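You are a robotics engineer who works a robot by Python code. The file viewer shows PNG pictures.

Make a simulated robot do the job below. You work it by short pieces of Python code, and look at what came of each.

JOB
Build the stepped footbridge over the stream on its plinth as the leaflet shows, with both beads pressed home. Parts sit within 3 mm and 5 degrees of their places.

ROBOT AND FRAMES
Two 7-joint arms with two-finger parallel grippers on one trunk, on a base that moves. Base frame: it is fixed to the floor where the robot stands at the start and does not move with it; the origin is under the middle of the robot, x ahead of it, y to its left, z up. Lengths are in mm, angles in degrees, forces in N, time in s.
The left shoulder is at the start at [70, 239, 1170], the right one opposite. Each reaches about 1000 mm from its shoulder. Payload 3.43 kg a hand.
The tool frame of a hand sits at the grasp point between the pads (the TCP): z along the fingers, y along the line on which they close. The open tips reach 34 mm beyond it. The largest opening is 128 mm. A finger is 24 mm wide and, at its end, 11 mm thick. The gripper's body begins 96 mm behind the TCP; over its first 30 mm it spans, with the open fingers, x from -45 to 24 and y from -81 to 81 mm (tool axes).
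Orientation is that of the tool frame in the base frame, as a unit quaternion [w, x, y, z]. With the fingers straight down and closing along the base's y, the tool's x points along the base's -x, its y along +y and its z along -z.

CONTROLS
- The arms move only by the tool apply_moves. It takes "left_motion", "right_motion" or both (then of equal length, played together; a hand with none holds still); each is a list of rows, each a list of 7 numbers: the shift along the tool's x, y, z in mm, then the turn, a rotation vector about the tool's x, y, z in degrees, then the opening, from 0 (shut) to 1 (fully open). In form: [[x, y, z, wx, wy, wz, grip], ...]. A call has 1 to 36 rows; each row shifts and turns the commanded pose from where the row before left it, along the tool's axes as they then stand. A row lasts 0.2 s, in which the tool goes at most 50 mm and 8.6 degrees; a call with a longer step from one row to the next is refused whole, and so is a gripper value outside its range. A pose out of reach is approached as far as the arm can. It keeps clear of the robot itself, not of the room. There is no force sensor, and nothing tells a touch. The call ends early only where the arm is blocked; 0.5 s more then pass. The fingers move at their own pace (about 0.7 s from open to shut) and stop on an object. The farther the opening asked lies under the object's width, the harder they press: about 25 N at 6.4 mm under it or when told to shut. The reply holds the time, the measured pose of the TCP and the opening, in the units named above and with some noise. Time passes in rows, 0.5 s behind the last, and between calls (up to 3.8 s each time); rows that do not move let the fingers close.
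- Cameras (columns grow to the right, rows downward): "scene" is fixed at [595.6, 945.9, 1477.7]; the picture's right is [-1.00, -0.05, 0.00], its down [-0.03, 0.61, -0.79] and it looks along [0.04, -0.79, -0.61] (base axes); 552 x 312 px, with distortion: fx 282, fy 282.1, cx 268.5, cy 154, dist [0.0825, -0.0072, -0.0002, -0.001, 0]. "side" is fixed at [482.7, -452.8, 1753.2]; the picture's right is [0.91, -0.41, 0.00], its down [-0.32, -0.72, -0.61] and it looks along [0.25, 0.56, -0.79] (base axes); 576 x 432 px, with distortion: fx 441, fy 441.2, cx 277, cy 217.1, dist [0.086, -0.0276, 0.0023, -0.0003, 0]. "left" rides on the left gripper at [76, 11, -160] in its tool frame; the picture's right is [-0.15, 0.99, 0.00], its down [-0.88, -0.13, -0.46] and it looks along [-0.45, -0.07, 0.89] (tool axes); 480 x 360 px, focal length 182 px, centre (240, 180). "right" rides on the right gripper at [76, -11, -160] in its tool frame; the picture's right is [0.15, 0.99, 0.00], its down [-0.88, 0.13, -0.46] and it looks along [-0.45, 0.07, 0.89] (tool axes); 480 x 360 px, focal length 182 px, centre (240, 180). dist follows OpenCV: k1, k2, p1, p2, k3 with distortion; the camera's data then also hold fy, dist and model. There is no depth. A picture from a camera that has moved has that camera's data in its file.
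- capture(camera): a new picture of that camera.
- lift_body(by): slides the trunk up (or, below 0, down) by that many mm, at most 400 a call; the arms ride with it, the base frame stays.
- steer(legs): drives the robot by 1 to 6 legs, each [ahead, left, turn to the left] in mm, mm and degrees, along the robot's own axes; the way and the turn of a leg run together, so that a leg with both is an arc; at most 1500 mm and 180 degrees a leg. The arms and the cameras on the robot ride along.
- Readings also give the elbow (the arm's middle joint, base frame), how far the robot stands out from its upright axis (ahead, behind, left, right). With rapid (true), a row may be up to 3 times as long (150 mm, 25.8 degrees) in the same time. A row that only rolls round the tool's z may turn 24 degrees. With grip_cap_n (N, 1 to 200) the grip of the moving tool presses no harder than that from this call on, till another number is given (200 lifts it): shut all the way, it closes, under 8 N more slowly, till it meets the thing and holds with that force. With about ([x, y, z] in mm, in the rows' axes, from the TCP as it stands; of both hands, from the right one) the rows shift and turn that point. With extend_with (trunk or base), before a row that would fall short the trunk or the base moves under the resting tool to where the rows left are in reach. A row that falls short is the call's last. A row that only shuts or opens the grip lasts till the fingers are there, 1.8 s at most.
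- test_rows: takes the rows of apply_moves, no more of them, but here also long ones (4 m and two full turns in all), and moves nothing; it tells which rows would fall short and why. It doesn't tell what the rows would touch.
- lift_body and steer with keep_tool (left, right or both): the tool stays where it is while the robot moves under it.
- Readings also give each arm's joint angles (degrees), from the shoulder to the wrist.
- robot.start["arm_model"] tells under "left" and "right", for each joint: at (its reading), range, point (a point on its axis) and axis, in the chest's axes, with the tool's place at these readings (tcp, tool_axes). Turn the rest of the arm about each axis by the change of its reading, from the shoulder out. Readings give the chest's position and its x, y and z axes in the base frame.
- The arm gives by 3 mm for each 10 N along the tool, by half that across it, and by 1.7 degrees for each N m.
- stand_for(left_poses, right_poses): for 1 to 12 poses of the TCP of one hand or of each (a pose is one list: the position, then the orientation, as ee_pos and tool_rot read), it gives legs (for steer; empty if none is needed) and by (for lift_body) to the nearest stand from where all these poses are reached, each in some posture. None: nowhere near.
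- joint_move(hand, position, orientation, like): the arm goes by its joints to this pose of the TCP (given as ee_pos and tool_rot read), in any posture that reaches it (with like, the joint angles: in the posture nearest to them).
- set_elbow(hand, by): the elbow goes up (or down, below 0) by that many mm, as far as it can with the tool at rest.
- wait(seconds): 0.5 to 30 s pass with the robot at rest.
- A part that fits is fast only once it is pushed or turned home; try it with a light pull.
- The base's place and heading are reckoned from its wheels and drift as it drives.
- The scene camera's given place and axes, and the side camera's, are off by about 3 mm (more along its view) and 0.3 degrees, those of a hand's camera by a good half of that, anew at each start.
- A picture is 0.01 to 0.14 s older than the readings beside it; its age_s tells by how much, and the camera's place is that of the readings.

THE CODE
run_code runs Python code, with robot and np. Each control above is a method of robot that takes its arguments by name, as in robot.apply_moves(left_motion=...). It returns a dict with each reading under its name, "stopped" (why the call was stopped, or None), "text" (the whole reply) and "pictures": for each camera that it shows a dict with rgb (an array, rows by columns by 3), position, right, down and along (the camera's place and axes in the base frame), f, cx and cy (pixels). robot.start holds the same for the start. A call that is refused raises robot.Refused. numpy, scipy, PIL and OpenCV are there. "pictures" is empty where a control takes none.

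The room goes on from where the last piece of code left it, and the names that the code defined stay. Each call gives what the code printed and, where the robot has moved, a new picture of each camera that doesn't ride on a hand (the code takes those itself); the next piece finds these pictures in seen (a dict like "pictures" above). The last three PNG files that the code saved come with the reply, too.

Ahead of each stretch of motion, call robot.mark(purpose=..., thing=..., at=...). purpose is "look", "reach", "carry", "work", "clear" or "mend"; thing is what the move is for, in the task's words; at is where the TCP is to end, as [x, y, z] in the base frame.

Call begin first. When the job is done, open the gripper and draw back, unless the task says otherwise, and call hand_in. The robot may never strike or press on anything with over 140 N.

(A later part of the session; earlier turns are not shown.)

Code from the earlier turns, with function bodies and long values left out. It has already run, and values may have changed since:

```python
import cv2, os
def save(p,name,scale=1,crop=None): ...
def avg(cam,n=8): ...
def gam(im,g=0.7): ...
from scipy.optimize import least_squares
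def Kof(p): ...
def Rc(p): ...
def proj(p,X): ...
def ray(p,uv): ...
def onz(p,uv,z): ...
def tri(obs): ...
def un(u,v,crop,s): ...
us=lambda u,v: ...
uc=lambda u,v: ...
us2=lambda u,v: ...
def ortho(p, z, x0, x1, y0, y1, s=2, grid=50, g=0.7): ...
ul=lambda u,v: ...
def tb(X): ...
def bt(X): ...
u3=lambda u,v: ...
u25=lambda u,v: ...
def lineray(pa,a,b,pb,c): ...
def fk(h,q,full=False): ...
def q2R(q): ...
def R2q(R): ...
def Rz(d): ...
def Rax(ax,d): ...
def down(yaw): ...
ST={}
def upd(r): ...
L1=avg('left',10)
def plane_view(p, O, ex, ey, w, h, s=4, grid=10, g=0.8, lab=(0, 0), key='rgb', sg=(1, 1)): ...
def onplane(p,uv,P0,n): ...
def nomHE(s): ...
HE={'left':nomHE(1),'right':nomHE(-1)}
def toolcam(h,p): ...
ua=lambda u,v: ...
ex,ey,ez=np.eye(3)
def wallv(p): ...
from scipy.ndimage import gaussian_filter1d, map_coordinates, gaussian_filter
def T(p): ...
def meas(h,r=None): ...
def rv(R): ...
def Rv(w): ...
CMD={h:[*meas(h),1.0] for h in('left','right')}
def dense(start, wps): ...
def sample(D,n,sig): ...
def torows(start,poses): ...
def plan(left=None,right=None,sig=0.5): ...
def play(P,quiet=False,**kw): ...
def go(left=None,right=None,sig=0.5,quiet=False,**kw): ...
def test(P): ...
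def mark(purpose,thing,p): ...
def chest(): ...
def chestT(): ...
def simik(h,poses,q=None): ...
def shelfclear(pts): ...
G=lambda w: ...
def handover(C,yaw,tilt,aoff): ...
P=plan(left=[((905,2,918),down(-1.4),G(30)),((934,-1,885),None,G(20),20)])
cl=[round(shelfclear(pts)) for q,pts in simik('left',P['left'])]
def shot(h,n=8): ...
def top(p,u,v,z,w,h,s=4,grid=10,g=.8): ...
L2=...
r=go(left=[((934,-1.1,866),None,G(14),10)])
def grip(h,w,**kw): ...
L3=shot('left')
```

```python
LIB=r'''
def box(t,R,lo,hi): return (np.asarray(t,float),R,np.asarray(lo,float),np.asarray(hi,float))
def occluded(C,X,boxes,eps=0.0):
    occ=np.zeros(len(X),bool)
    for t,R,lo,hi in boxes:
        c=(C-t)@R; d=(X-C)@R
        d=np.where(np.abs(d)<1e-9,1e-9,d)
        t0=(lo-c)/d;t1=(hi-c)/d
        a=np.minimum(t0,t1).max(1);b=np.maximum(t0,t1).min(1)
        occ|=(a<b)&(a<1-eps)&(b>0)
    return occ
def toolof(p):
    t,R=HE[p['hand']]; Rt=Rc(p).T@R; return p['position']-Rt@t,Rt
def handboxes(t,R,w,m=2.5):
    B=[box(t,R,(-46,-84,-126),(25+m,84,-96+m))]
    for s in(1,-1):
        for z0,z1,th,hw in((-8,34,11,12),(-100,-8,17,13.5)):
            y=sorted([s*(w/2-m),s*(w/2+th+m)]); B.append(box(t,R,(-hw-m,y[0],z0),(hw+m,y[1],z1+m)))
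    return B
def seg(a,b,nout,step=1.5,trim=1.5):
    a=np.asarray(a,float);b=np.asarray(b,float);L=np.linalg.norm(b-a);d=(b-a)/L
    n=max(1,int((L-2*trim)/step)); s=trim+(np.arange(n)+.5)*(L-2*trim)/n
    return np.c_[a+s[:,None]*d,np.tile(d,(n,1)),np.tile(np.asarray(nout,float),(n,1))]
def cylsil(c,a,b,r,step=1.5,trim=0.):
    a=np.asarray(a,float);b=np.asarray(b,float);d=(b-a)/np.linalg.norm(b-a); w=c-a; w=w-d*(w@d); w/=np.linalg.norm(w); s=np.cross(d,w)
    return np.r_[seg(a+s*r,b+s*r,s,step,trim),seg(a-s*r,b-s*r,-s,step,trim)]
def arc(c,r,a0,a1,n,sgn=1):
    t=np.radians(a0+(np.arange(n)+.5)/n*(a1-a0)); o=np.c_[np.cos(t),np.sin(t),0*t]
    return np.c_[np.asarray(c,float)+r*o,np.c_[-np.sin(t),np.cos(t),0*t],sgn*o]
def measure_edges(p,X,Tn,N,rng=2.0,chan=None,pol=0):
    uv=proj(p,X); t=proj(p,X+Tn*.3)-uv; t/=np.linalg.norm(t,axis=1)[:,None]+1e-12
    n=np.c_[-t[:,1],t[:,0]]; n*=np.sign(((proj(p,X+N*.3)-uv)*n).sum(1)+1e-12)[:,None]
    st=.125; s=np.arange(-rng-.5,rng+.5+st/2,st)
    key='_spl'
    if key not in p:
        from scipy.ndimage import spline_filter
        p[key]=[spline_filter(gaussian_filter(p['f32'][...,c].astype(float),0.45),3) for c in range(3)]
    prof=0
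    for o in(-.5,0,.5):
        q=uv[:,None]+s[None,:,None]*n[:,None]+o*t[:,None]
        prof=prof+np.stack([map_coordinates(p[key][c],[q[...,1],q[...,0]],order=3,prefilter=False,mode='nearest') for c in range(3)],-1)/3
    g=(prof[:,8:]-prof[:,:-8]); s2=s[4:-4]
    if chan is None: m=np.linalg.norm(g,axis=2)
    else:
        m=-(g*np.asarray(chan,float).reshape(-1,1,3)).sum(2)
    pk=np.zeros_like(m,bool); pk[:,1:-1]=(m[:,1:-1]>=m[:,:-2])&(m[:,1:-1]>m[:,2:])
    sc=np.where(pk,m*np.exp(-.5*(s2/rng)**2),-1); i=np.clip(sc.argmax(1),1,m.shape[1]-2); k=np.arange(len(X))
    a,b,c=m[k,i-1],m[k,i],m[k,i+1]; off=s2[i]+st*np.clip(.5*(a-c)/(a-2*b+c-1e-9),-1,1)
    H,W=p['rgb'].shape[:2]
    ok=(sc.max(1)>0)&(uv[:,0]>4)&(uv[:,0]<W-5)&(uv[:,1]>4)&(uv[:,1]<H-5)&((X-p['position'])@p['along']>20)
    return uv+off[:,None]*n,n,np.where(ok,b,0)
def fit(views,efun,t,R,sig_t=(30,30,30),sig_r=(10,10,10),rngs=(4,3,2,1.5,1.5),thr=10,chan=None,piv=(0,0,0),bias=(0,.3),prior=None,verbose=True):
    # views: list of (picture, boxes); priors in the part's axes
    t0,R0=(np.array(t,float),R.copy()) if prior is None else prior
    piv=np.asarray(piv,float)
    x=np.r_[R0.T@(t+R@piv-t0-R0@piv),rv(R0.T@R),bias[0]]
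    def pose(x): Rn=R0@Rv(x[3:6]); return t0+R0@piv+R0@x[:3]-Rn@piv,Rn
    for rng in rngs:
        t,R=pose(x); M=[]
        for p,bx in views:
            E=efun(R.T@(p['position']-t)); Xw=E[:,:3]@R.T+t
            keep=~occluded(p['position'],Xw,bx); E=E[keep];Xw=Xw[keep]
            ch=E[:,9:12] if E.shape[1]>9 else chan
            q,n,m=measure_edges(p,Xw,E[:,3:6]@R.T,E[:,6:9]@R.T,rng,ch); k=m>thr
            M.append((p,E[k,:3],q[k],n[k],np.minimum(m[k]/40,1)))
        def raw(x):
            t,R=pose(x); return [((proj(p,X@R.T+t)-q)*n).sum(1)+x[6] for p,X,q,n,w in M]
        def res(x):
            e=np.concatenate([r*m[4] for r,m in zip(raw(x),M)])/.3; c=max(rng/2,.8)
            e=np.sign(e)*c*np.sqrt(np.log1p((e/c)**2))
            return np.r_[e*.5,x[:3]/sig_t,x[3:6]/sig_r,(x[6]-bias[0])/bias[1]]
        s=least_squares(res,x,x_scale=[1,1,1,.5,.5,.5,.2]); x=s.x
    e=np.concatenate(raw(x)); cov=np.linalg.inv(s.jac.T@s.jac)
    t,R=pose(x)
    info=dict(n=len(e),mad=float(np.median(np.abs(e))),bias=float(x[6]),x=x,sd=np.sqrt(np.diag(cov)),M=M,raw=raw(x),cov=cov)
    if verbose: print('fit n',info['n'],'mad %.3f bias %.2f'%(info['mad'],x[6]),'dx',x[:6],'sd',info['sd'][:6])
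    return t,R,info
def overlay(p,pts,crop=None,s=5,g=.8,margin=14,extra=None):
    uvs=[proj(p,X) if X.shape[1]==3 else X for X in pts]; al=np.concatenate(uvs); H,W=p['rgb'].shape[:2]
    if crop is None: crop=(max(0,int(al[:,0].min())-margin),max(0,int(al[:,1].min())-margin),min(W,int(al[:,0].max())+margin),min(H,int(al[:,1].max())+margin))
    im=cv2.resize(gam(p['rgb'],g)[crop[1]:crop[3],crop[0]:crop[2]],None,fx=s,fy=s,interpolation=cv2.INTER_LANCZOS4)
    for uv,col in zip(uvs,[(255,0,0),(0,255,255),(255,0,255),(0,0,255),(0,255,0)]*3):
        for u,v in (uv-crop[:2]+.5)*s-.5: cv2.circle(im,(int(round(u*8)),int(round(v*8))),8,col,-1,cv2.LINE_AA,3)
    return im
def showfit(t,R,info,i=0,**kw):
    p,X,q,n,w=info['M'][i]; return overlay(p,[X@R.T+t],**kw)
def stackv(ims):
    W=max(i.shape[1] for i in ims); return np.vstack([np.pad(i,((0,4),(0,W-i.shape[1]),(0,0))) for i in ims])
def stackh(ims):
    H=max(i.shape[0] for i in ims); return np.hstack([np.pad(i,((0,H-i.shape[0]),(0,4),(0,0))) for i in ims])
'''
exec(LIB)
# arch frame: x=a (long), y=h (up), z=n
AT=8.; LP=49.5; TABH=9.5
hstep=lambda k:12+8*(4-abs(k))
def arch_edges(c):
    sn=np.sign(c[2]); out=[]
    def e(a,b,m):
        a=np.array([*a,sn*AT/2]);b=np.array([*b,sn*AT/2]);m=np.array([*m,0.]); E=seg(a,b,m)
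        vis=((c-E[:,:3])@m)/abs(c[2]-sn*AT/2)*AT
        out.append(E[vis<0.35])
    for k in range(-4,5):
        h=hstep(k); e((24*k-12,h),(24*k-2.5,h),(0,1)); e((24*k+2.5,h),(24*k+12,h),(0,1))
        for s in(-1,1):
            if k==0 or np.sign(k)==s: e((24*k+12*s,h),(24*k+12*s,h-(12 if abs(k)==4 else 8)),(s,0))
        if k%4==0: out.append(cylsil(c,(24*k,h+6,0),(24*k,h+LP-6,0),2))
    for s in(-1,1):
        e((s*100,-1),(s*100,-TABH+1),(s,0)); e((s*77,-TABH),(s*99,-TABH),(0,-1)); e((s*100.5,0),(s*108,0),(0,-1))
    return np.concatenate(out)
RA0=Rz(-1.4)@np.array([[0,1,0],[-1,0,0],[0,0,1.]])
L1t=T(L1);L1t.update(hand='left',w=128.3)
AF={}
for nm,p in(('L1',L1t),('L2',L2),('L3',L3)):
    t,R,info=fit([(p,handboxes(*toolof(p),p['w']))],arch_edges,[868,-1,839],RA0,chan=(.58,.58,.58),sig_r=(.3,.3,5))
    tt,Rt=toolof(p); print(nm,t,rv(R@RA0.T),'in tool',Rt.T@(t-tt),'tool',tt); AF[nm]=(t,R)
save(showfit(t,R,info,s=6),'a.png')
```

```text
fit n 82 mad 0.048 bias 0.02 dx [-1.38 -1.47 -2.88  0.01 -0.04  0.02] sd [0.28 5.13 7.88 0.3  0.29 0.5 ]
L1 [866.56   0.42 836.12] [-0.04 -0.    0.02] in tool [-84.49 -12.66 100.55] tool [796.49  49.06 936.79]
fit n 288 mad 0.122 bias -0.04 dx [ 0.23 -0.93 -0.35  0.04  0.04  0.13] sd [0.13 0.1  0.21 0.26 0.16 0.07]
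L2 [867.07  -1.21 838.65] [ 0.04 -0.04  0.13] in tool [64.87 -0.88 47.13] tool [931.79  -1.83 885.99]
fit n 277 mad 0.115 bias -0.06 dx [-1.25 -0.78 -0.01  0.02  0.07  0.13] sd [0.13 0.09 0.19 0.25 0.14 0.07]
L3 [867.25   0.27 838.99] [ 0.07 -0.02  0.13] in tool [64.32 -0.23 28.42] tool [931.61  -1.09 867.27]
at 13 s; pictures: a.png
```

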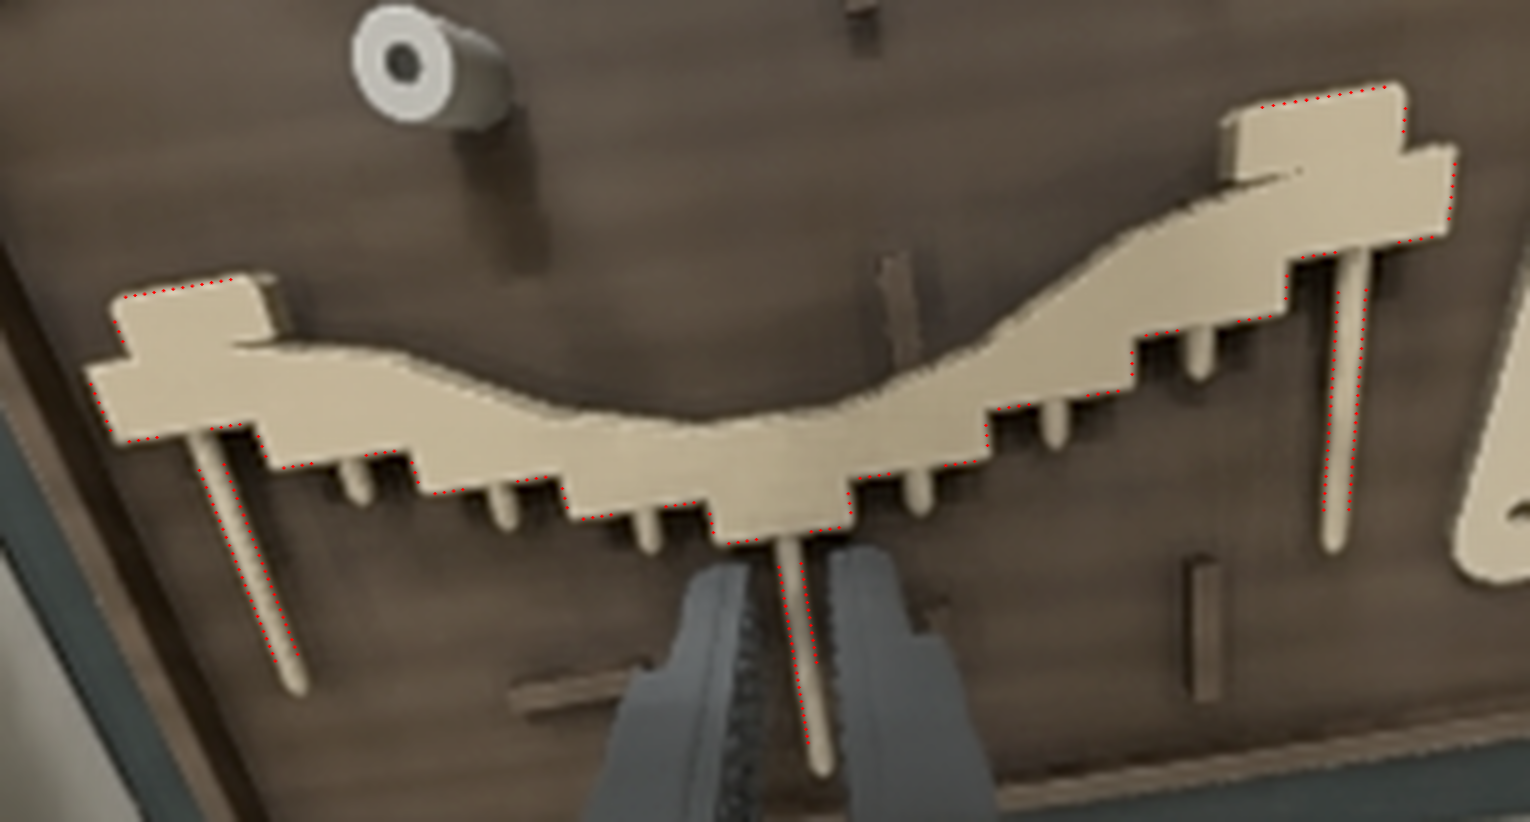

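```python
grip('left',0)
L4=shot('left')
t,R,info=fit([(L4,handboxes(*toolof(L4),L4['w']))],arch_edges,[867,0,839],RA0,chan=(.58,.58,.58),sig_r=(3,3,5))
tt,Rt=toolof(L4); print(t,rv(R@RA0.T),'in tool',Rt.T@(t-tt)); print(Rt.T@R)
save(showfit(t,R,info,s=5),'a.png')
for C,yaw,tilt in(((630,-250,1005),-90,45),((640,-260,1005),-100,45),((650,-240,1005),-105,45)):
    pl,Rl,pr,Rr=handover(C,yaw,tilt,-42)
    P=plan(left=[((930,-1,915),None,None,20),((780,-30,945),down(-35),None),(pl,Rl,None)],right=[(pr-Rr[:,2]*45,Rr,G(26))])
    o=simik('left',P['left']); print(C,yaw,len(o),'L',o[-1][0].round(),o[-1][1][3].round(),o[-1][1][5].round(),min(shelfclear(x[1]) for x in o))
    o=simik('right',P['right']); print('   R',o[-1][0].round(),o[-1][1][3].round(),o[-1][1][5].round()); print(test(P))
```

```text
grip left t 13.5 w 2.6 meas-cmd [-2.04  0.4   0.1 ] None
fit n 238 mad 0.125 bias -0.02 dx [ 0.69  0.04 -0.52  0.11  0.08 -0.09] sd [0.21 0.09 0.27 0.46 0.24 0.07]
[867.02  -0.69 838.48] [ 0.08 -0.11 -0.09] in tool [64.51 -0.48 28.04]
[[ 0. -1.  0.]
 [-1. -0. -0.]
 [ 0. -0. -1.]]
(630, -250, 1005) -90 19 L [-46. 124.  70. 135. 109. -42.  15.] [ 662.  275. 1199.] [ 630.  -62. 1193.] 13.714200262483317
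   R [  79.   17.  -47.  110.  -68.   89. -109.] [ 450. -645.  964.] [ 588. -432. 1187.]
every row is in reach
(640, -260, 1005) -100 20 L [-52. 125.  74. 128. 120. -45.  -6.] [ 679.  263. 1180.] [ 673.  -75. 1193.] 13.745190571022007
   R [ 80.  19. -47. 114. -74.  85. -99.] [ 440. -657.  969.] [ 567. -432. 1187.]
every row is in reach
(650, -240, 1005) -105 21 L [-54. 122.  75. 125. 127. -49. -18.] [ 677.  278. 1164.] [ 699.  -58. 1193.] 13.538275895973626
   R [ 81.  17. -49. 116. -79.  83. -92.] [ 452. -645.  976.] [ 562. -405. 1187.]
every row is in reach
at 14 s; pictures: scene, side, a.png
```

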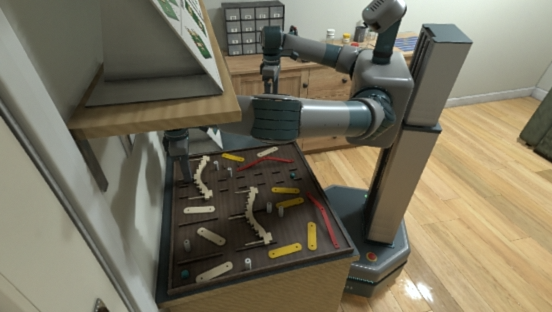

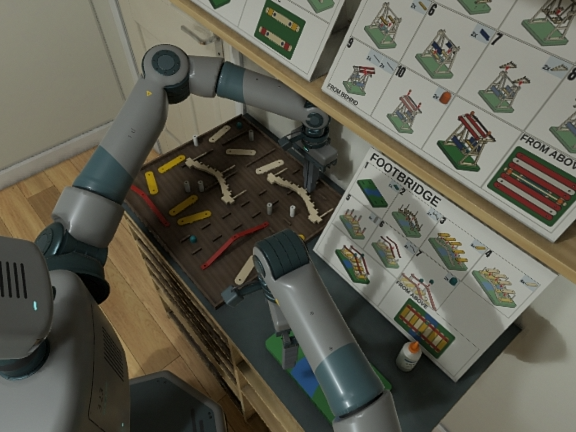

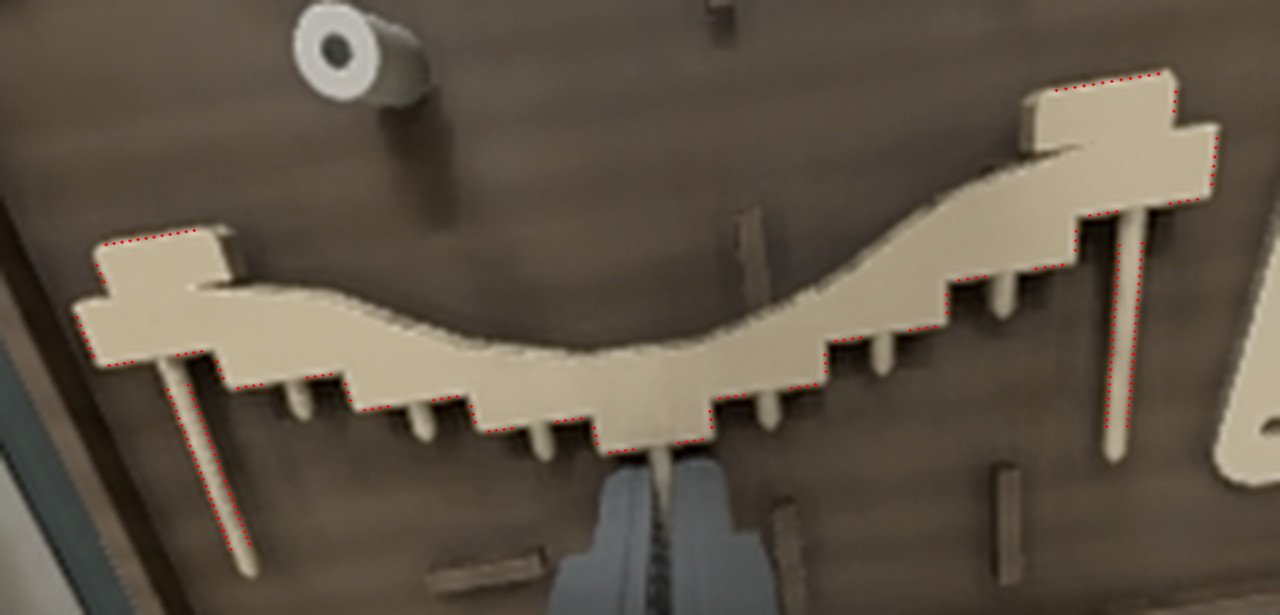

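```python
def boxpts(b,step=8):
    t,R,lo,hi=b; g=[np.linspace(lo[i],hi[i],max(2,int((hi[i]-lo[i])/step)+1)) for i in range(3)]
    X=np.stack(np.meshgrid(*g,indexing='ij'),-1).reshape(-1,3); k=((X==lo)|(X==hi)).any(1); return X[k]@R.T+t
def boxdist(X,b):
    t,R,lo,hi=b; x=(X-t)@R; return np.linalg.norm(np.maximum(np.maximum(lo-x,x-hi),0),axis=1).min()
def handfull(t,R,w,s):
    return handboxes(t,R,w,0)+[box(t,R,(-62,-60,-190),(32,60,-126)),box(t,R,(-48,-48,-285),(48,48,-190)),box(t,R,(40,s*11-22,-205),(108,s*11+22,-145))]
def archboxes(t,R):
    B=[]
    for k in range(-4,5):
        B.append(box(t,R,(24*k-12,-9.5 if abs(k)>=3 else hstep(k)-24,-4),(24*k+12,hstep(k),4))); B.append(box(t,R,(24*k-2,hstep(k),-2),(24*k+2,hstep(k)+(LP if k%4==0 else 8),2)))
    return B
def mind(A,B):
    X=np.concatenate([boxpts(a) for a in A]); return min(boxdist(X,b) for b in B)
inL=(Rt.T@(t-tt),Rt.T@R)
def recv(pl,Rl,inL,aoff=42,back=0):
    ta=pl+Rl@inL[0]; Ra=Rl@inL[1]      # arch x = -tool y of the giver
    Rr=np.array([Ra[:,0],np.cross(-Ra[:,1],Ra[:,0]),-Ra[:,1]]).T
    return ta+Ra@np.array([-aoff,8+34+back,0]),Rr
C=np.array([630,-250,1005.]); pl,Rl,_,_=handover(C,-90,45,42)
pr,Rr=recv(pl,Rl,inL,42,80); print(pr,Rr)
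P=plan(left=[((931,-1,912),None,None,20),((780,-30,932),down(-33),None),(pl,Rl,None)],right=[(pr+[0,-30,10],Rr,G(26)),(pr,None,None,12)])
ds=[]
for (a,Ra,_),(b,Rb,g) in zip(P['left'],P['right']):
    A=handfull(a,Ra,3,1)+archboxes(a+Ra@inL[0],Ra@inL[1]); ds.append(round(mind(A,handfull(b,Rb,g*128,-1))))
print(ds)
p2,R2=recv(pl,Rl,inL,42,0); print('final hand-hand',mind(handfull(pl,Rl,14,1),handfull(p2,R2,26,-1)))
print([round(shelfclear(x[1])) for x in simik('left',P['left'])]); print(test(P))
```

```text
[ 671.47 -288.96 1047.36] [[-1.   -0.    0.  ]
 [-0.    0.71  0.71]
 [-0.    0.71 -0.71]]
[277, 273, 267, 246, 216, 196, 188, 175, 152, 133, 121, 117, 117, 111, 79, 49, 24, 21, 19]
final hand-hand 6.9345845040543015
[40, 32, 22, 16, 17, 21, 26, 33, 39, 46, 55, 62, 67, 70, 72, 73, 73, 72, 72]
every row is in reach
at 14 s; pictures: scene, side
```

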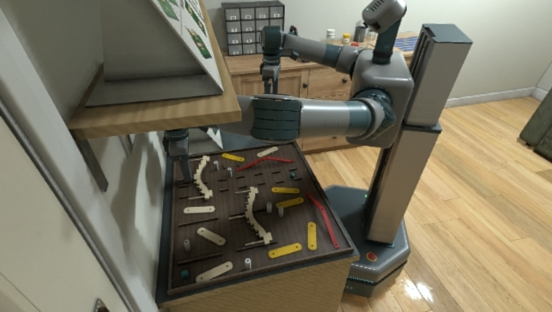

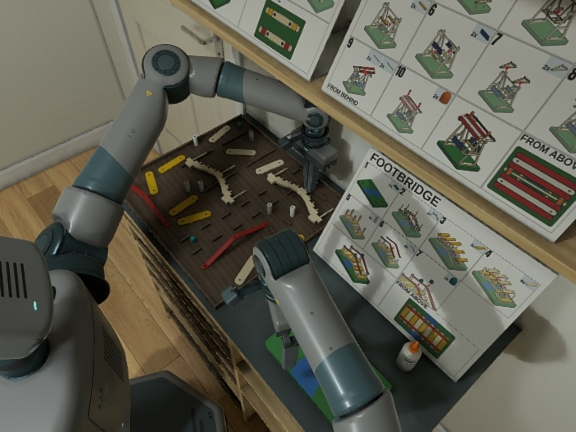

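```python
P=plan(left=[((931,-1,912),None,None,20),((780,-30,932),down(-33),None),(pl,Rl,None)],right=[(pr,Rr,G(26))])
ds=[]
for (a,Ra,_),(b,Rb,g) in zip(P['left'],P['right']):
    A=handfull(a,Ra,3,1)+archboxes(a+Ra@inL[0],Ra@inL[1]); ds.append(round(mind(A,handfull(b,Rb,g*128,-1))))
print(ds)
mark('carry','arch',pl)
if min(ds)>12:
    play(P); L5=shot('left'); R5=shot('right')
    save(stackh([cv2.resize(gam(x['rgb'],.8),None,fx=2,fy=2,interpolation=cv2.INTER_CUBIC) for x in(L5,R5)]),'a.png')
```

```text
[277, 272, 265, 243, 208, 182, 168, 157, 135, 114, 96, 81, 73, 73, 48, 28, 13, 20, 19]
left t 18.6 n 19 cmd [ 630.   -228.79 1026.21] meas-cmd [-1.67 -1.11  0.09] rot [0.1  0.14 0.  ] w 2.6 elbow [ 660.  276. 1202.] q [-45.1, 124.5, 70.6, 135.5, 108.8, -42.3, 16.3] chest z 1020.2
right t 18.6 n 19 cmd [ 671.47 -288.96 1047.36] meas-cmd [-1.42 -3.14 -1.16] rot [-0.21  0.27 -0.35] w 26.8 elbow [ 459. -638. 1014.] q [86.5, 15.6, -52.0, 91.9, -65.1, 90.5, -122.1] chest z 1020.2
at 19 s; pictures: scene, side, a.png
```

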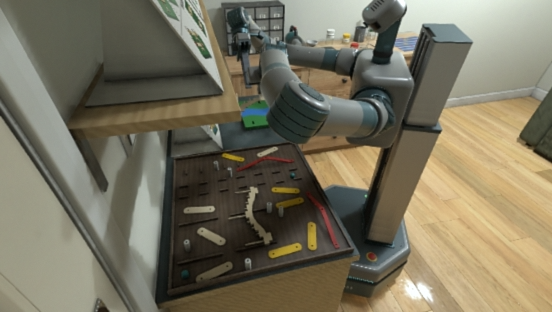

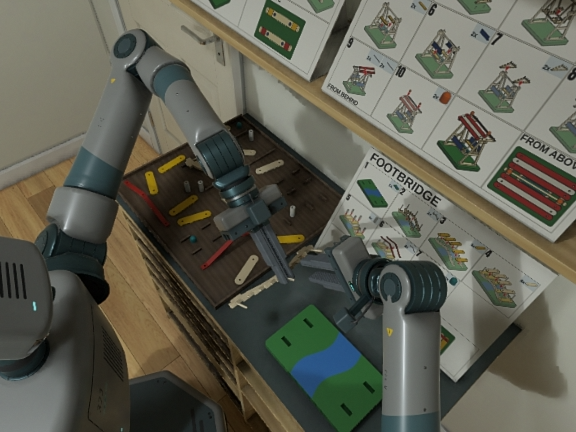

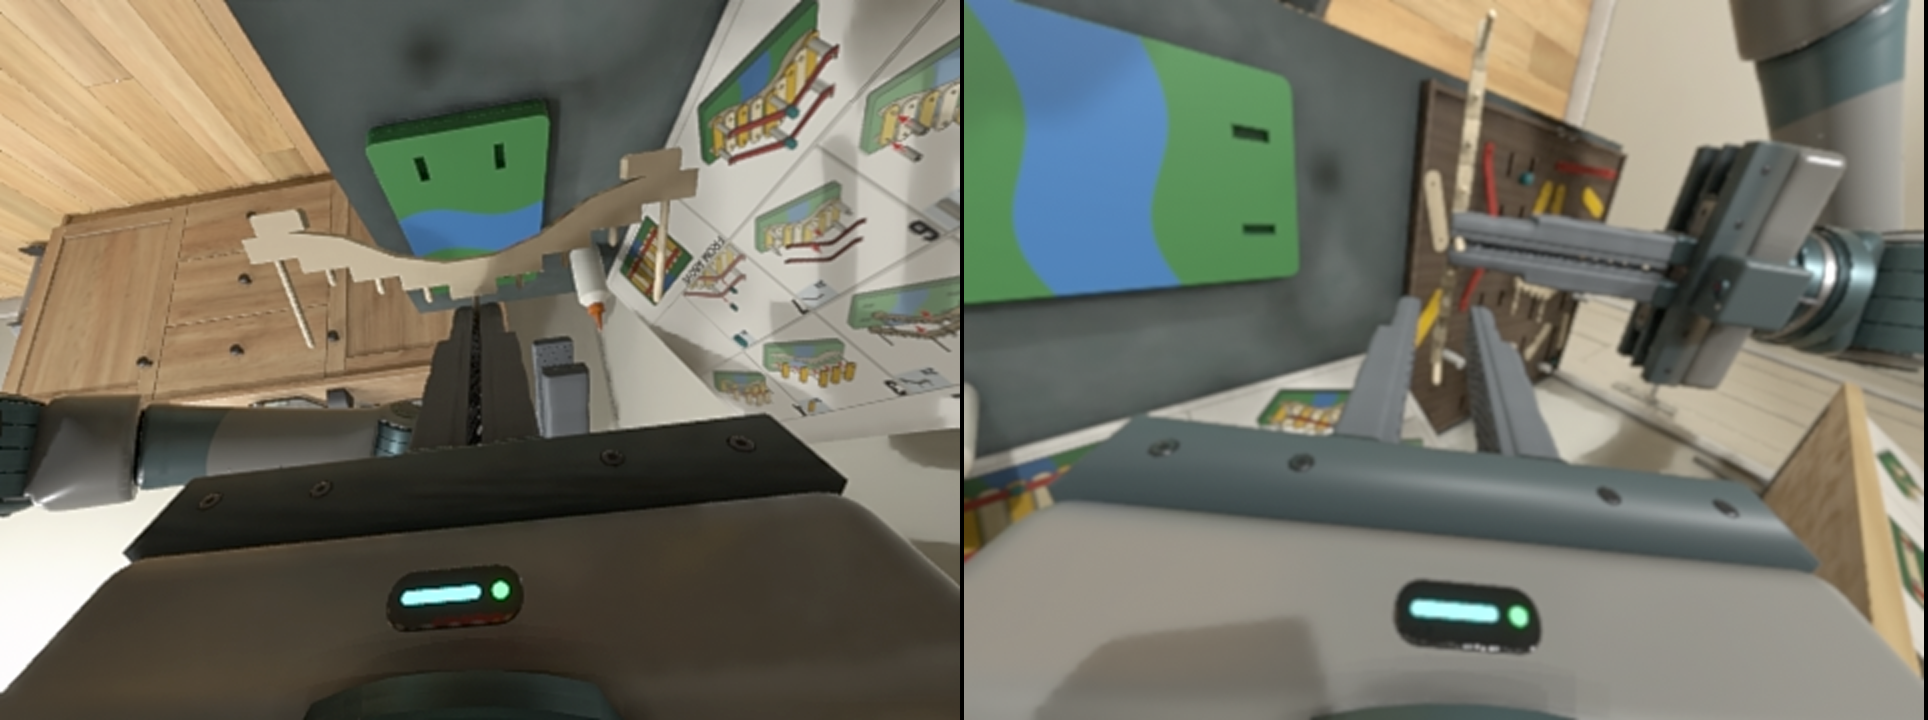

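```python
LIB2=r'''
def silhouette(pieces,c,step=1.5,gap=1.2,trim=0.6,use=None):
    allv=np.concatenate(pieces); z=allv.mean(0)-c; D=np.linalg.norm(z); z/=D
    x=np.cross(z,[0.3,0.5,0.81]); x/=np.linalg.norm(x); y=np.cross(z,x); M=np.array([x,y,z])
    def pr(X): q=(X-c)@M.T; return q[:,:2]/q[:,2:]*D
    H=[]
    for v in pieces:
        q=pr(v); idx=cv2.convexHull(q.astype(np.float32),returnPoints=False).ravel(); h=q[idx]
        e=np.roll(h,-1,0)-h; L=np.linalg.norm(e,axis=1)+1e-9; n=np.c_[e[:,1],-e[:,0]]/L[:,None]
        if ((h-h.mean(0))*n).sum()<0: n=-n
        H.append((idx,h,n,L))
    out=[];Q=[]
    for j,(v,(idx,h,n,L)) in enumerate(zip(pieces,H)):
        if use is not None and not use[j]: continue
        cum=np.r_[0,np.cumsum(L)]; s=np.arange(step/2,cum[-1],step); i=np.searchsorted(cum,s)-1; f=(s-cum[i])/L[i]
        i2=(i+1)%len(idx); sharp=(n*np.roll(n,1,0)).sum(1)<0.8
        k=~((sharp[i]&(f*L[i]<trim))|(sharp[i2]&((1-f)*L[i]<trim))); i,i2,f=i[k],i2[k],f[k]
        a,b=v[idx[i]],v[idx[i2]]; X=a+(b-a)*f[:,None]; d=(b-a)/(np.linalg.norm(b-a,axis=1)[:,None]+1e-9)
        N=n[i,:1]*x+n[i,1:]*y
        out.append(np.c_[X,d,N]); Q.append(np.c_[pr(X),n[i]])
    out=np.concatenate(out);Q=np.concatenate(Q); keep=np.ones(len(out),bool)
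    tn=np.c_[-Q[:,3],Q[:,2]]
    for q in (Q[:,:2]+Q[:,2:]*.15,Q[:,:2]+Q[:,2:]*gap+tn*.8,Q[:,:2]+Q[:,2:]*gap-tn*.8):
        for idx,h,n,L in H:
            keep&=~((q@n.T-(h*n).sum(1)).max(1)<0)
    return out[keep]
def prism(poly,z0,z1): poly=np.asarray(poly,float); return np.r_[np.c_[poly,np.full(len(poly),z0)],np.c_[poly,np.full(len(poly),z1)]]
def circ(r,n=24,c=(0,0)): t=np.arange(n)*2*np.pi/n; return np.c_[c[0]+r*np.cos(t),c[1]+r*np.sin(t)]
def revolve(prof,n=24): return np.concatenate([np.c_[circ(r,n),np.full(n,z)] for r,z in prof])
'''
exec(LIB2)
UA=np.array([0,12,24,36,48,60,72,84,108.]);UH=np.array([24,23.7,22,18,11.5,4.7,2,0,0])
def pinpiece(a,h0,L): v=revolve([(2,0),(2,L-3.5),(1.1,L)],16); return np.c_[v[:,0]+a,v[:,2]+h0,v[:,1]]
def archpieces():
    P=[]
    for k in range(-4,5):
        for a0,a1 in((24*k-12,24*k),(24*k,24*k+12)):
            P.append(prism([(a0,np.interp(abs(a0),UA,UH)),(a1,np.interp(abs(a1),UA,UH)),(a1,hstep(k)),(a0,hstep(k))],-AT/2,AT/2))
        P.append(pinpiece(24*k,hstep(k),LP if k%4==0 else 8))
    for s in(-1,1):
        P.append(np.r_[prism([(s*76,0),(s*100,0),(s*100,-TABH+1.5),(s*76,-TABH+1.5)],-AT/2,AT/2),prism([(s*77,-TABH),(s*99,-TABH)],-AT/2+1,AT/2-1)])
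    return P
ARCH=archpieces()
arch_sil=lambda c:silhouette(ARCH,c)
tt,Rt=toolof(L5)
t,R,info=fit([(L5,handboxes(tt,Rt,3))],arch_edges,tt+Rt@inL[0],Rt@inL[1],sig_r=(3,3,3),sig_t=(3,3,3),rngs=(2,1.5,1.2,1.2))
print('in tool',Rt.T@(t-tt),rv(inL[1].T@Rt.T@R)); im1=showfit(t,R,info,s=5)
tr,Rr_=toolof(R5); print('arch in right tool (from left cam)',Rr_.T@(t-tr)); print(Rr_.T@R)
t2,R2,info2=fit([(R5,handboxes(tr,Rr_,R5['w'])+handboxes(tt,Rt,3))],arch_sil,t,R,sig_r=(.4,.6,.4),sig_t=(3,2,3),rngs=(3,2,1.5,1.5),chan=(.58,.58,.58))
print('arch in right tool (right cam)',Rr_.T@(t2-tr),rv(Rr_.T@R2@np.array([[1,0,0],[0,0,-1],[0,1,0.]])))
save(im1,'a.png'); save(showfit(t2,R2,info2,s=6),'b.png')
save(gam(np.rot90(L5['rgb'][0:210,300:480],2).copy(),.9),'c.png',6)
```

```text
fit n 237 mad 0.131 bias 0.05 dx [-0.02 -0.05 -0.46 -0.16 -0.02  0.01] sd [0.2  0.08 0.27 0.47 0.23 0.06]
in tool [64.56 -0.46 28.5 ] [-0.16 -0.02  0.01]
arch in right tool (from left cam) [ 45.29   2.29 119.81]
[[ 1.   -0.01  0.  ]
 [-0.   -0.01  1.  ]
 [-0.01 -1.   -0.01]]
fit n 184 mad 0.154 bias 0.28 dx [ 1.07  2.42 -0.95  0.16 -0.12  0.02] sd [0.4  1.02 0.14 0.22 0.09 0.33]
arch in right tool (right cam) [ 46.34   1.32 117.39] [-0.18  0.32 -0.16]
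at 19 s; pictures: a.png, b.png, c.png
```

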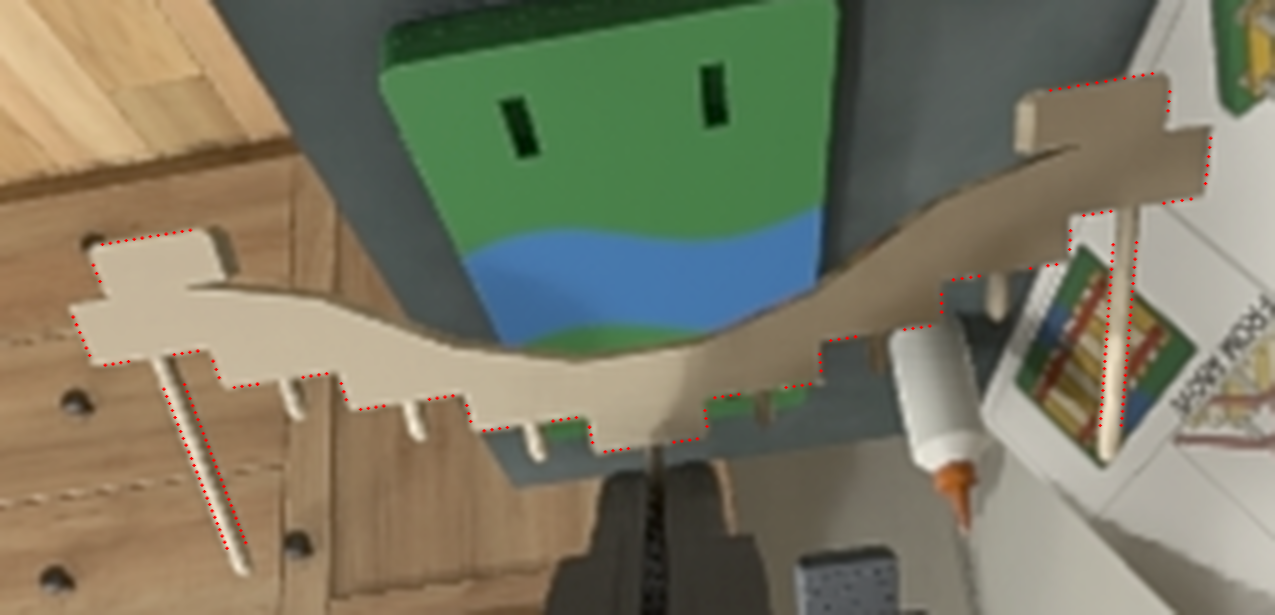

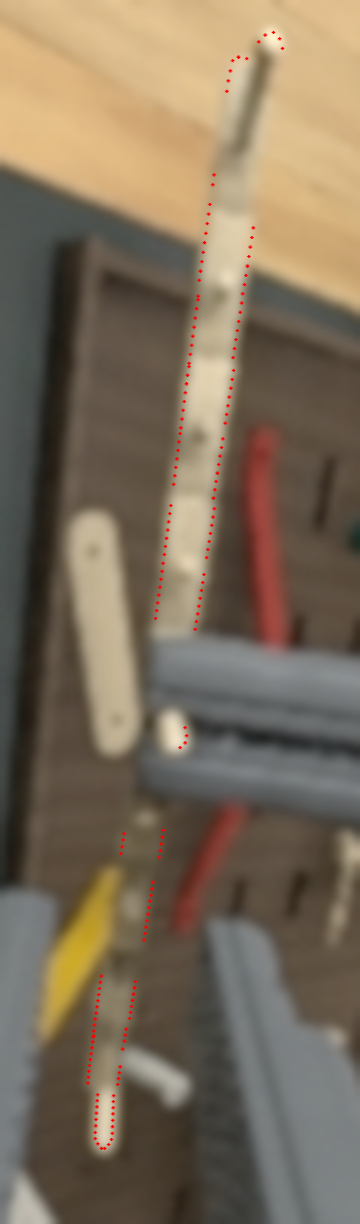

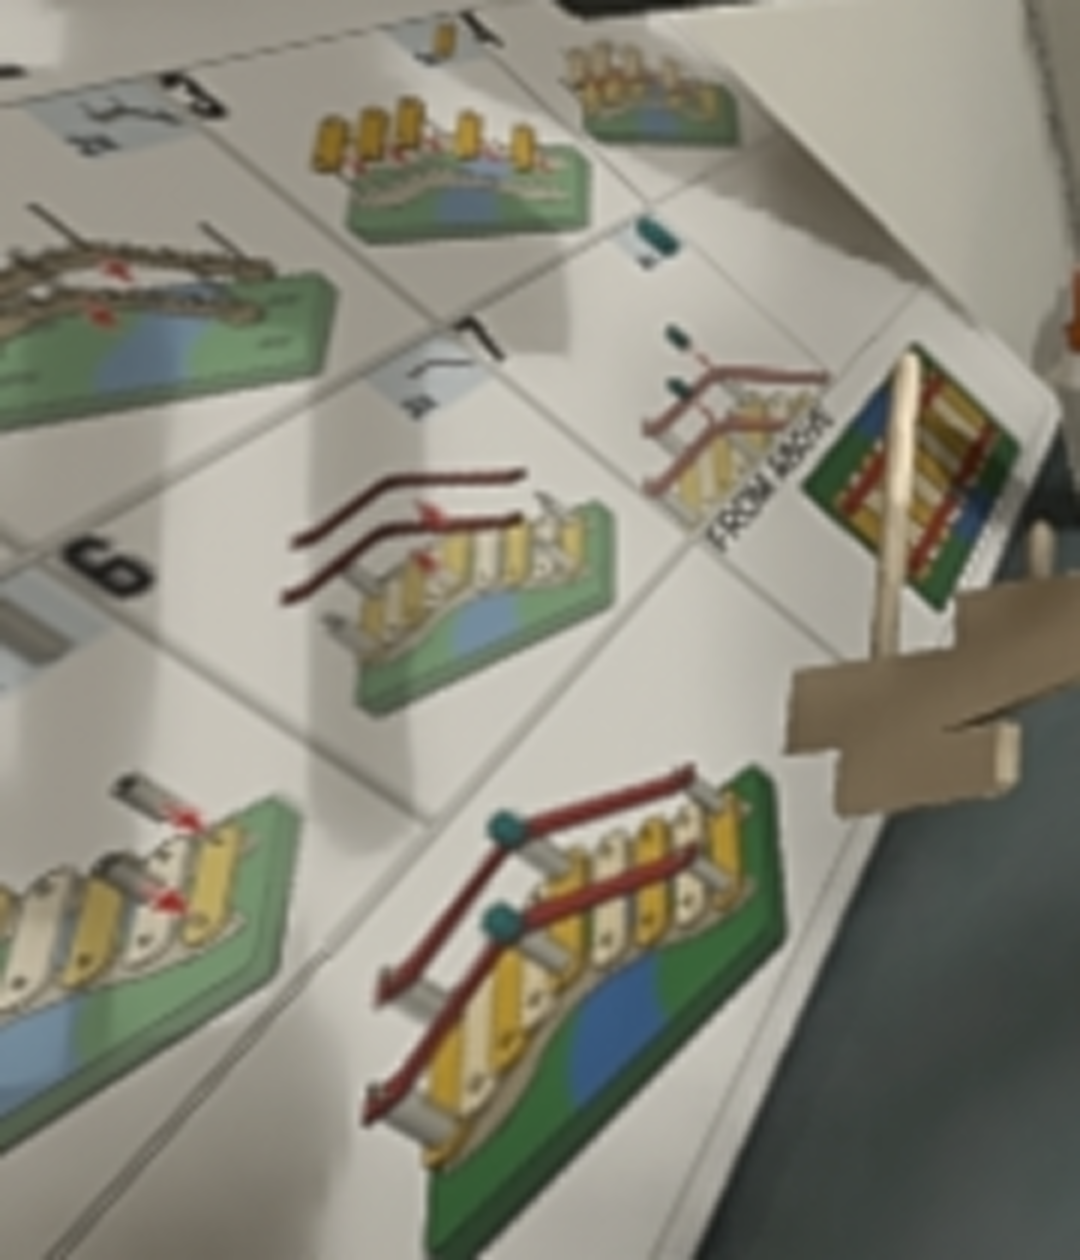

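```python
def rel(h,d,w=(0,0,0)): p,R,_=CMD[h]; return p+R@np.asarray(d,float),R@Rv(np.asarray(w,float))
p1,R1_=rel('right',(3.5,1.5,20),(-.2,.35,-.15)); p2,_=rel('right',(3.5,1.5,77))
mark('reach','arch',p2)
go(right=[(p1,R1_,None,25),(p2,None,G(22),18)])
L6=shot('left'); R6=shot('right')
tt,Rt=toolof(L6)
t,R,info=fit([(L6,handboxes(tt,Rt,3)+handboxes(*toolof(R6),22,4))],arch_edges,tt+Rt@inL[0],Rt@inL[1],sig_r=(3,3,3),sig_t=(3,3,3),rngs=(2,1.5,1.2,1.2))
print('in tool',Rt.T@(t-tt),rv(inL[1].T@Rt.T@R)); im1=showfit(t,R,info,s=5,margin=30)
tr,Rr_=toolof(R6); RAR=np.array([[1,0,0],[0,0,1],[0,-1,0.]]); print('arch in right tool (from left cam)',Rr_.T@(t-tr),rv(Rr_.T@R@RAR.T))
t2,R2,info2=fit([(R6,handboxes(tr,Rr_,R6['w'])+handboxes(tt,Rt,3))],arch_sil,t,R,sig_r=(.4,.6,.4),sig_t=(3,2,3),rngs=(3,2,1.5,1.5),chan=(.58,.58,.58))
print('arch in right tool (right cam)',Rr_.T@(t2-tr),rv(Rr_.T@R2@RAR.T))
save(im1,'a.png'); save(showfit(t2,R2,info2,s=5,crop=(190,0,330,230)),'b.png')
```

```text
right t 20.7 n 7 cmd [ 668.   -233.59  993.84] meas-cmd [-1.17 -2.56 -1.64] rot [ 0.01  0.26 -0.25] w 22.5 elbow [ 475. -613.  980.] q [81.9, 12.4, -55.4, 97.2, -70.4, 84.7, -119.2] chest z 1020.2
fit n 218 mad 0.121 bias 0.08 dx [ 0.02 -0.09 -0.5   0.09  0.06  0.05] sd [0.24 0.09 0.27 0.47 0.28 0.07]
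in tool [64.6  -0.5  28.54] [0.09 0.06 0.05]
arch in right tool (from left cam) [40.73 -0.75 43.77] [ 0.41 -0.28 -0.11]
fit n 135 mad 0.201 bias 0.23 dx [-0.97  0.33  0.34 -0.09 -0.39  0.02] sd [0.8  1.77 0.16 0.2  0.1  0.37]
arch in right tool (right cam) [39.77 -0.41 43.44] [ 0.31 -0.26  0.28]
at 21 s; pictures: scene, side, a.png, b.png
```

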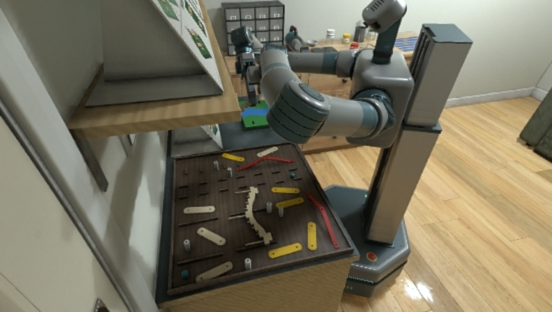

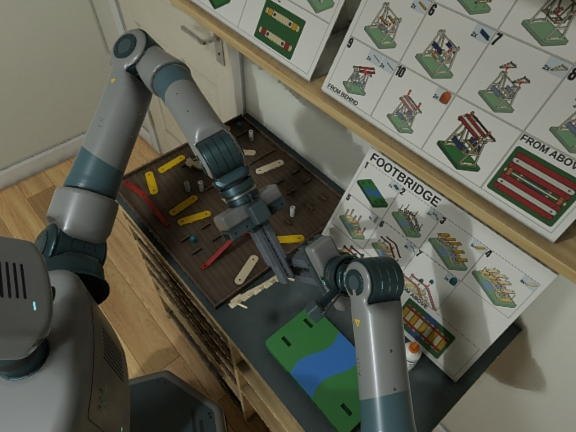

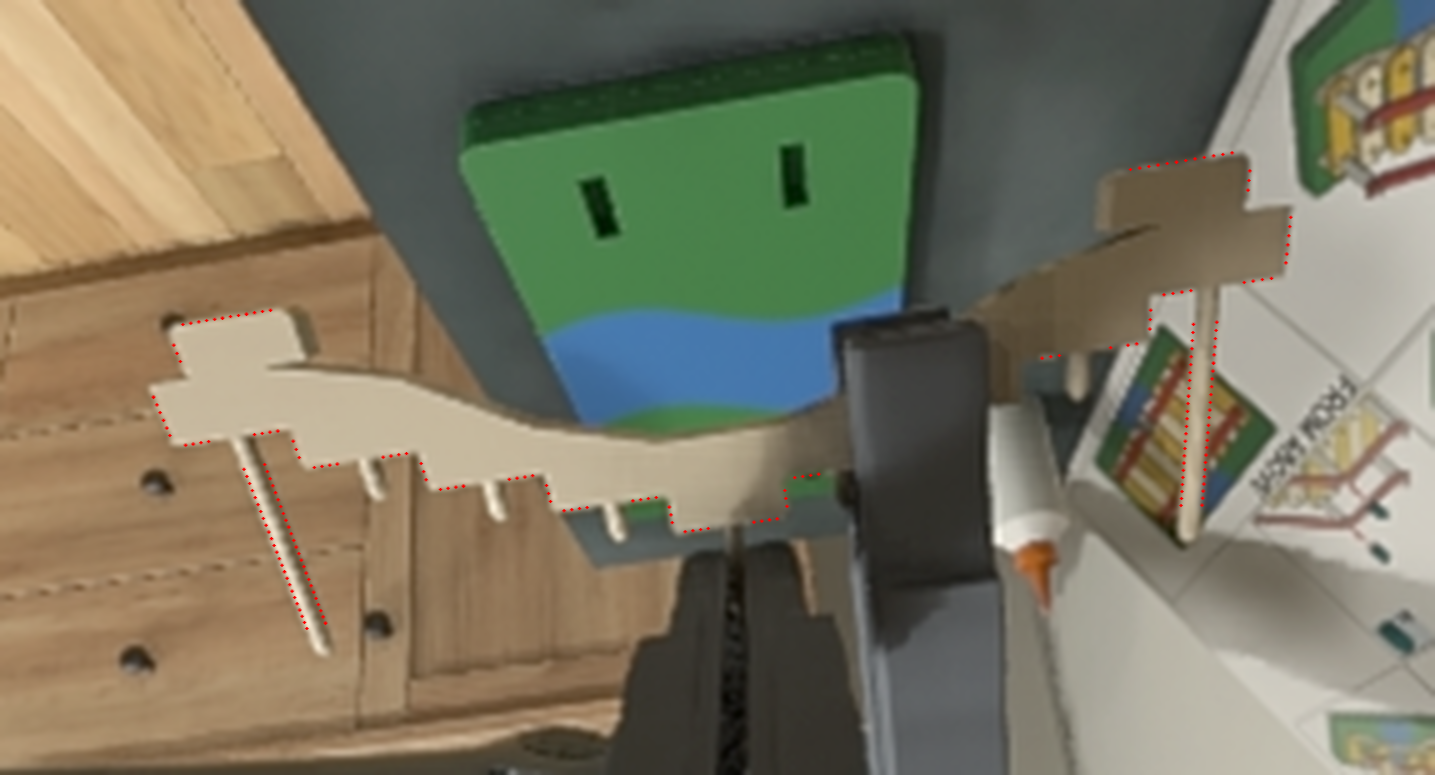

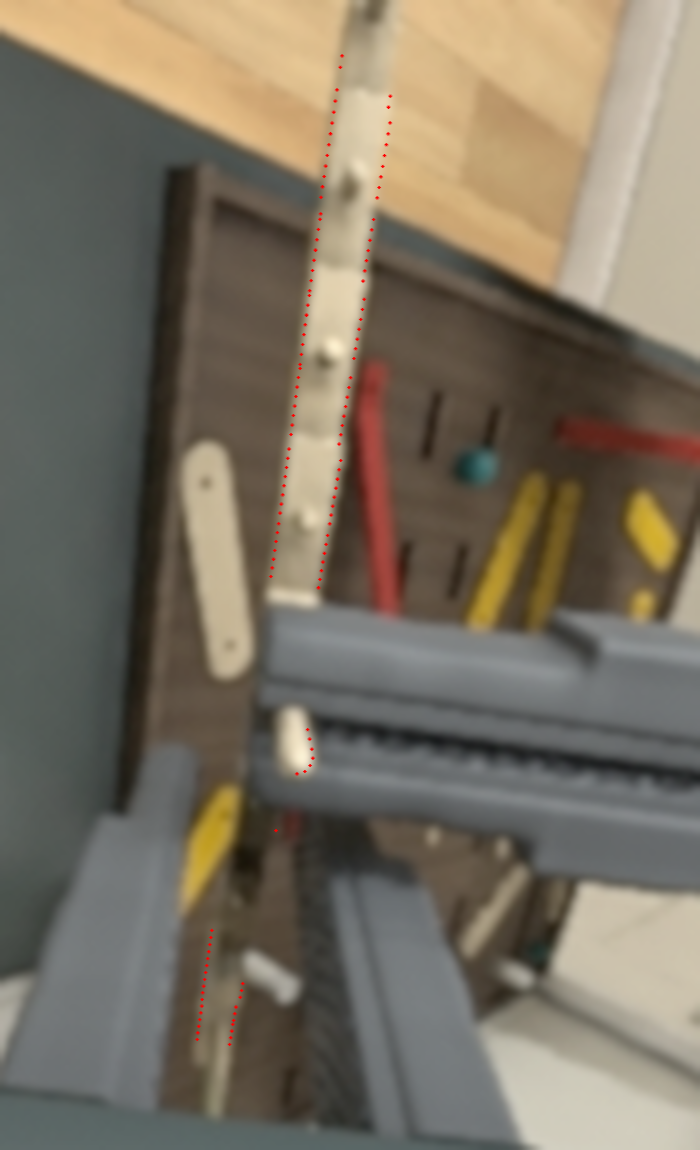

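```python
grip('right',0)
if 3<ST['right_width']<10:
    mark('clear','arch',CMD['left'][0])
    grip('left',16)
L7=shot('left',12); R7=shot('right',12)
tt,Rt=toolof(L7)
t,R,info=fit([(L7,handboxes(tt,Rt,L7['w'])+handboxes(*toolof(R7),8,4))],arch_edges,tt+Rt@inL[0],Rt@inL[1],sig_r=(3,3,3),sig_t=(3,3,3),rngs=(3,2,1.5,1.2,1.2))
print('in tool',Rt.T@(t-tt),rv(inL[1].T@Rt.T@R)); im1=showfit(t,R,info,s=5,margin=30); aL7=(t,R)
tr,Rr_=toolof(R7); print('arch in right tool (from left cam)',Rr_.T@(t-tr),rv(Rr_.T@R@RAR.T))
t2,R2,info2=fit([(R7,handboxes(tr,Rr_,R7['w'])+handboxes(tt,Rt,L7['w']))],arch_sil,t,R,sig_r=(.4,.6,.4),sig_t=(3,2,3),rngs=(3,2,1.5,1.5),chan=(.58,.58,.58))
print('arch in right tool (right cam)',Rr_.T@(t2-tr),rv(Rr_.T@R2@RAR.T))
save(im1,'a.png'); save(showfit(t2,R2,info2,s=5,crop=(190,0,330,230)),'b.png')
```

```text
grip right t 21.3 w 7.2 meas-cmd [-0.98 -2.61 -1.64] None
grip left t 21.9 w 16.5 meas-cmd [-1.24 -1.44  0.09] None
fit n 256 mad 0.140 bias 0.05 dx [ 0.22 -0.11 -1.07  0.02 -0.4   0.03] sd [0.16 0.1  0.27 0.45 0.18 0.07]
in tool [64.62 -0.69 29.11] [ 0.02 -0.4   0.03]
arch in right tool (from left cam) [40.77 -1.41 43.75] [ 0.33 -0.26  0.31]
fit n 105 mad 0.206 bias 0.21 dx [-0.28  0.51  0.59 -0.12 -0.15  0.05] sd [0.75 1.77 0.34 0.28 0.27 0.37]
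arch in right tool (right cam) [40.49 -0.81 43.24] [ 0.2  -0.21  0.46]
at 22 s; pictures: scene, side, a.png, b.png
```

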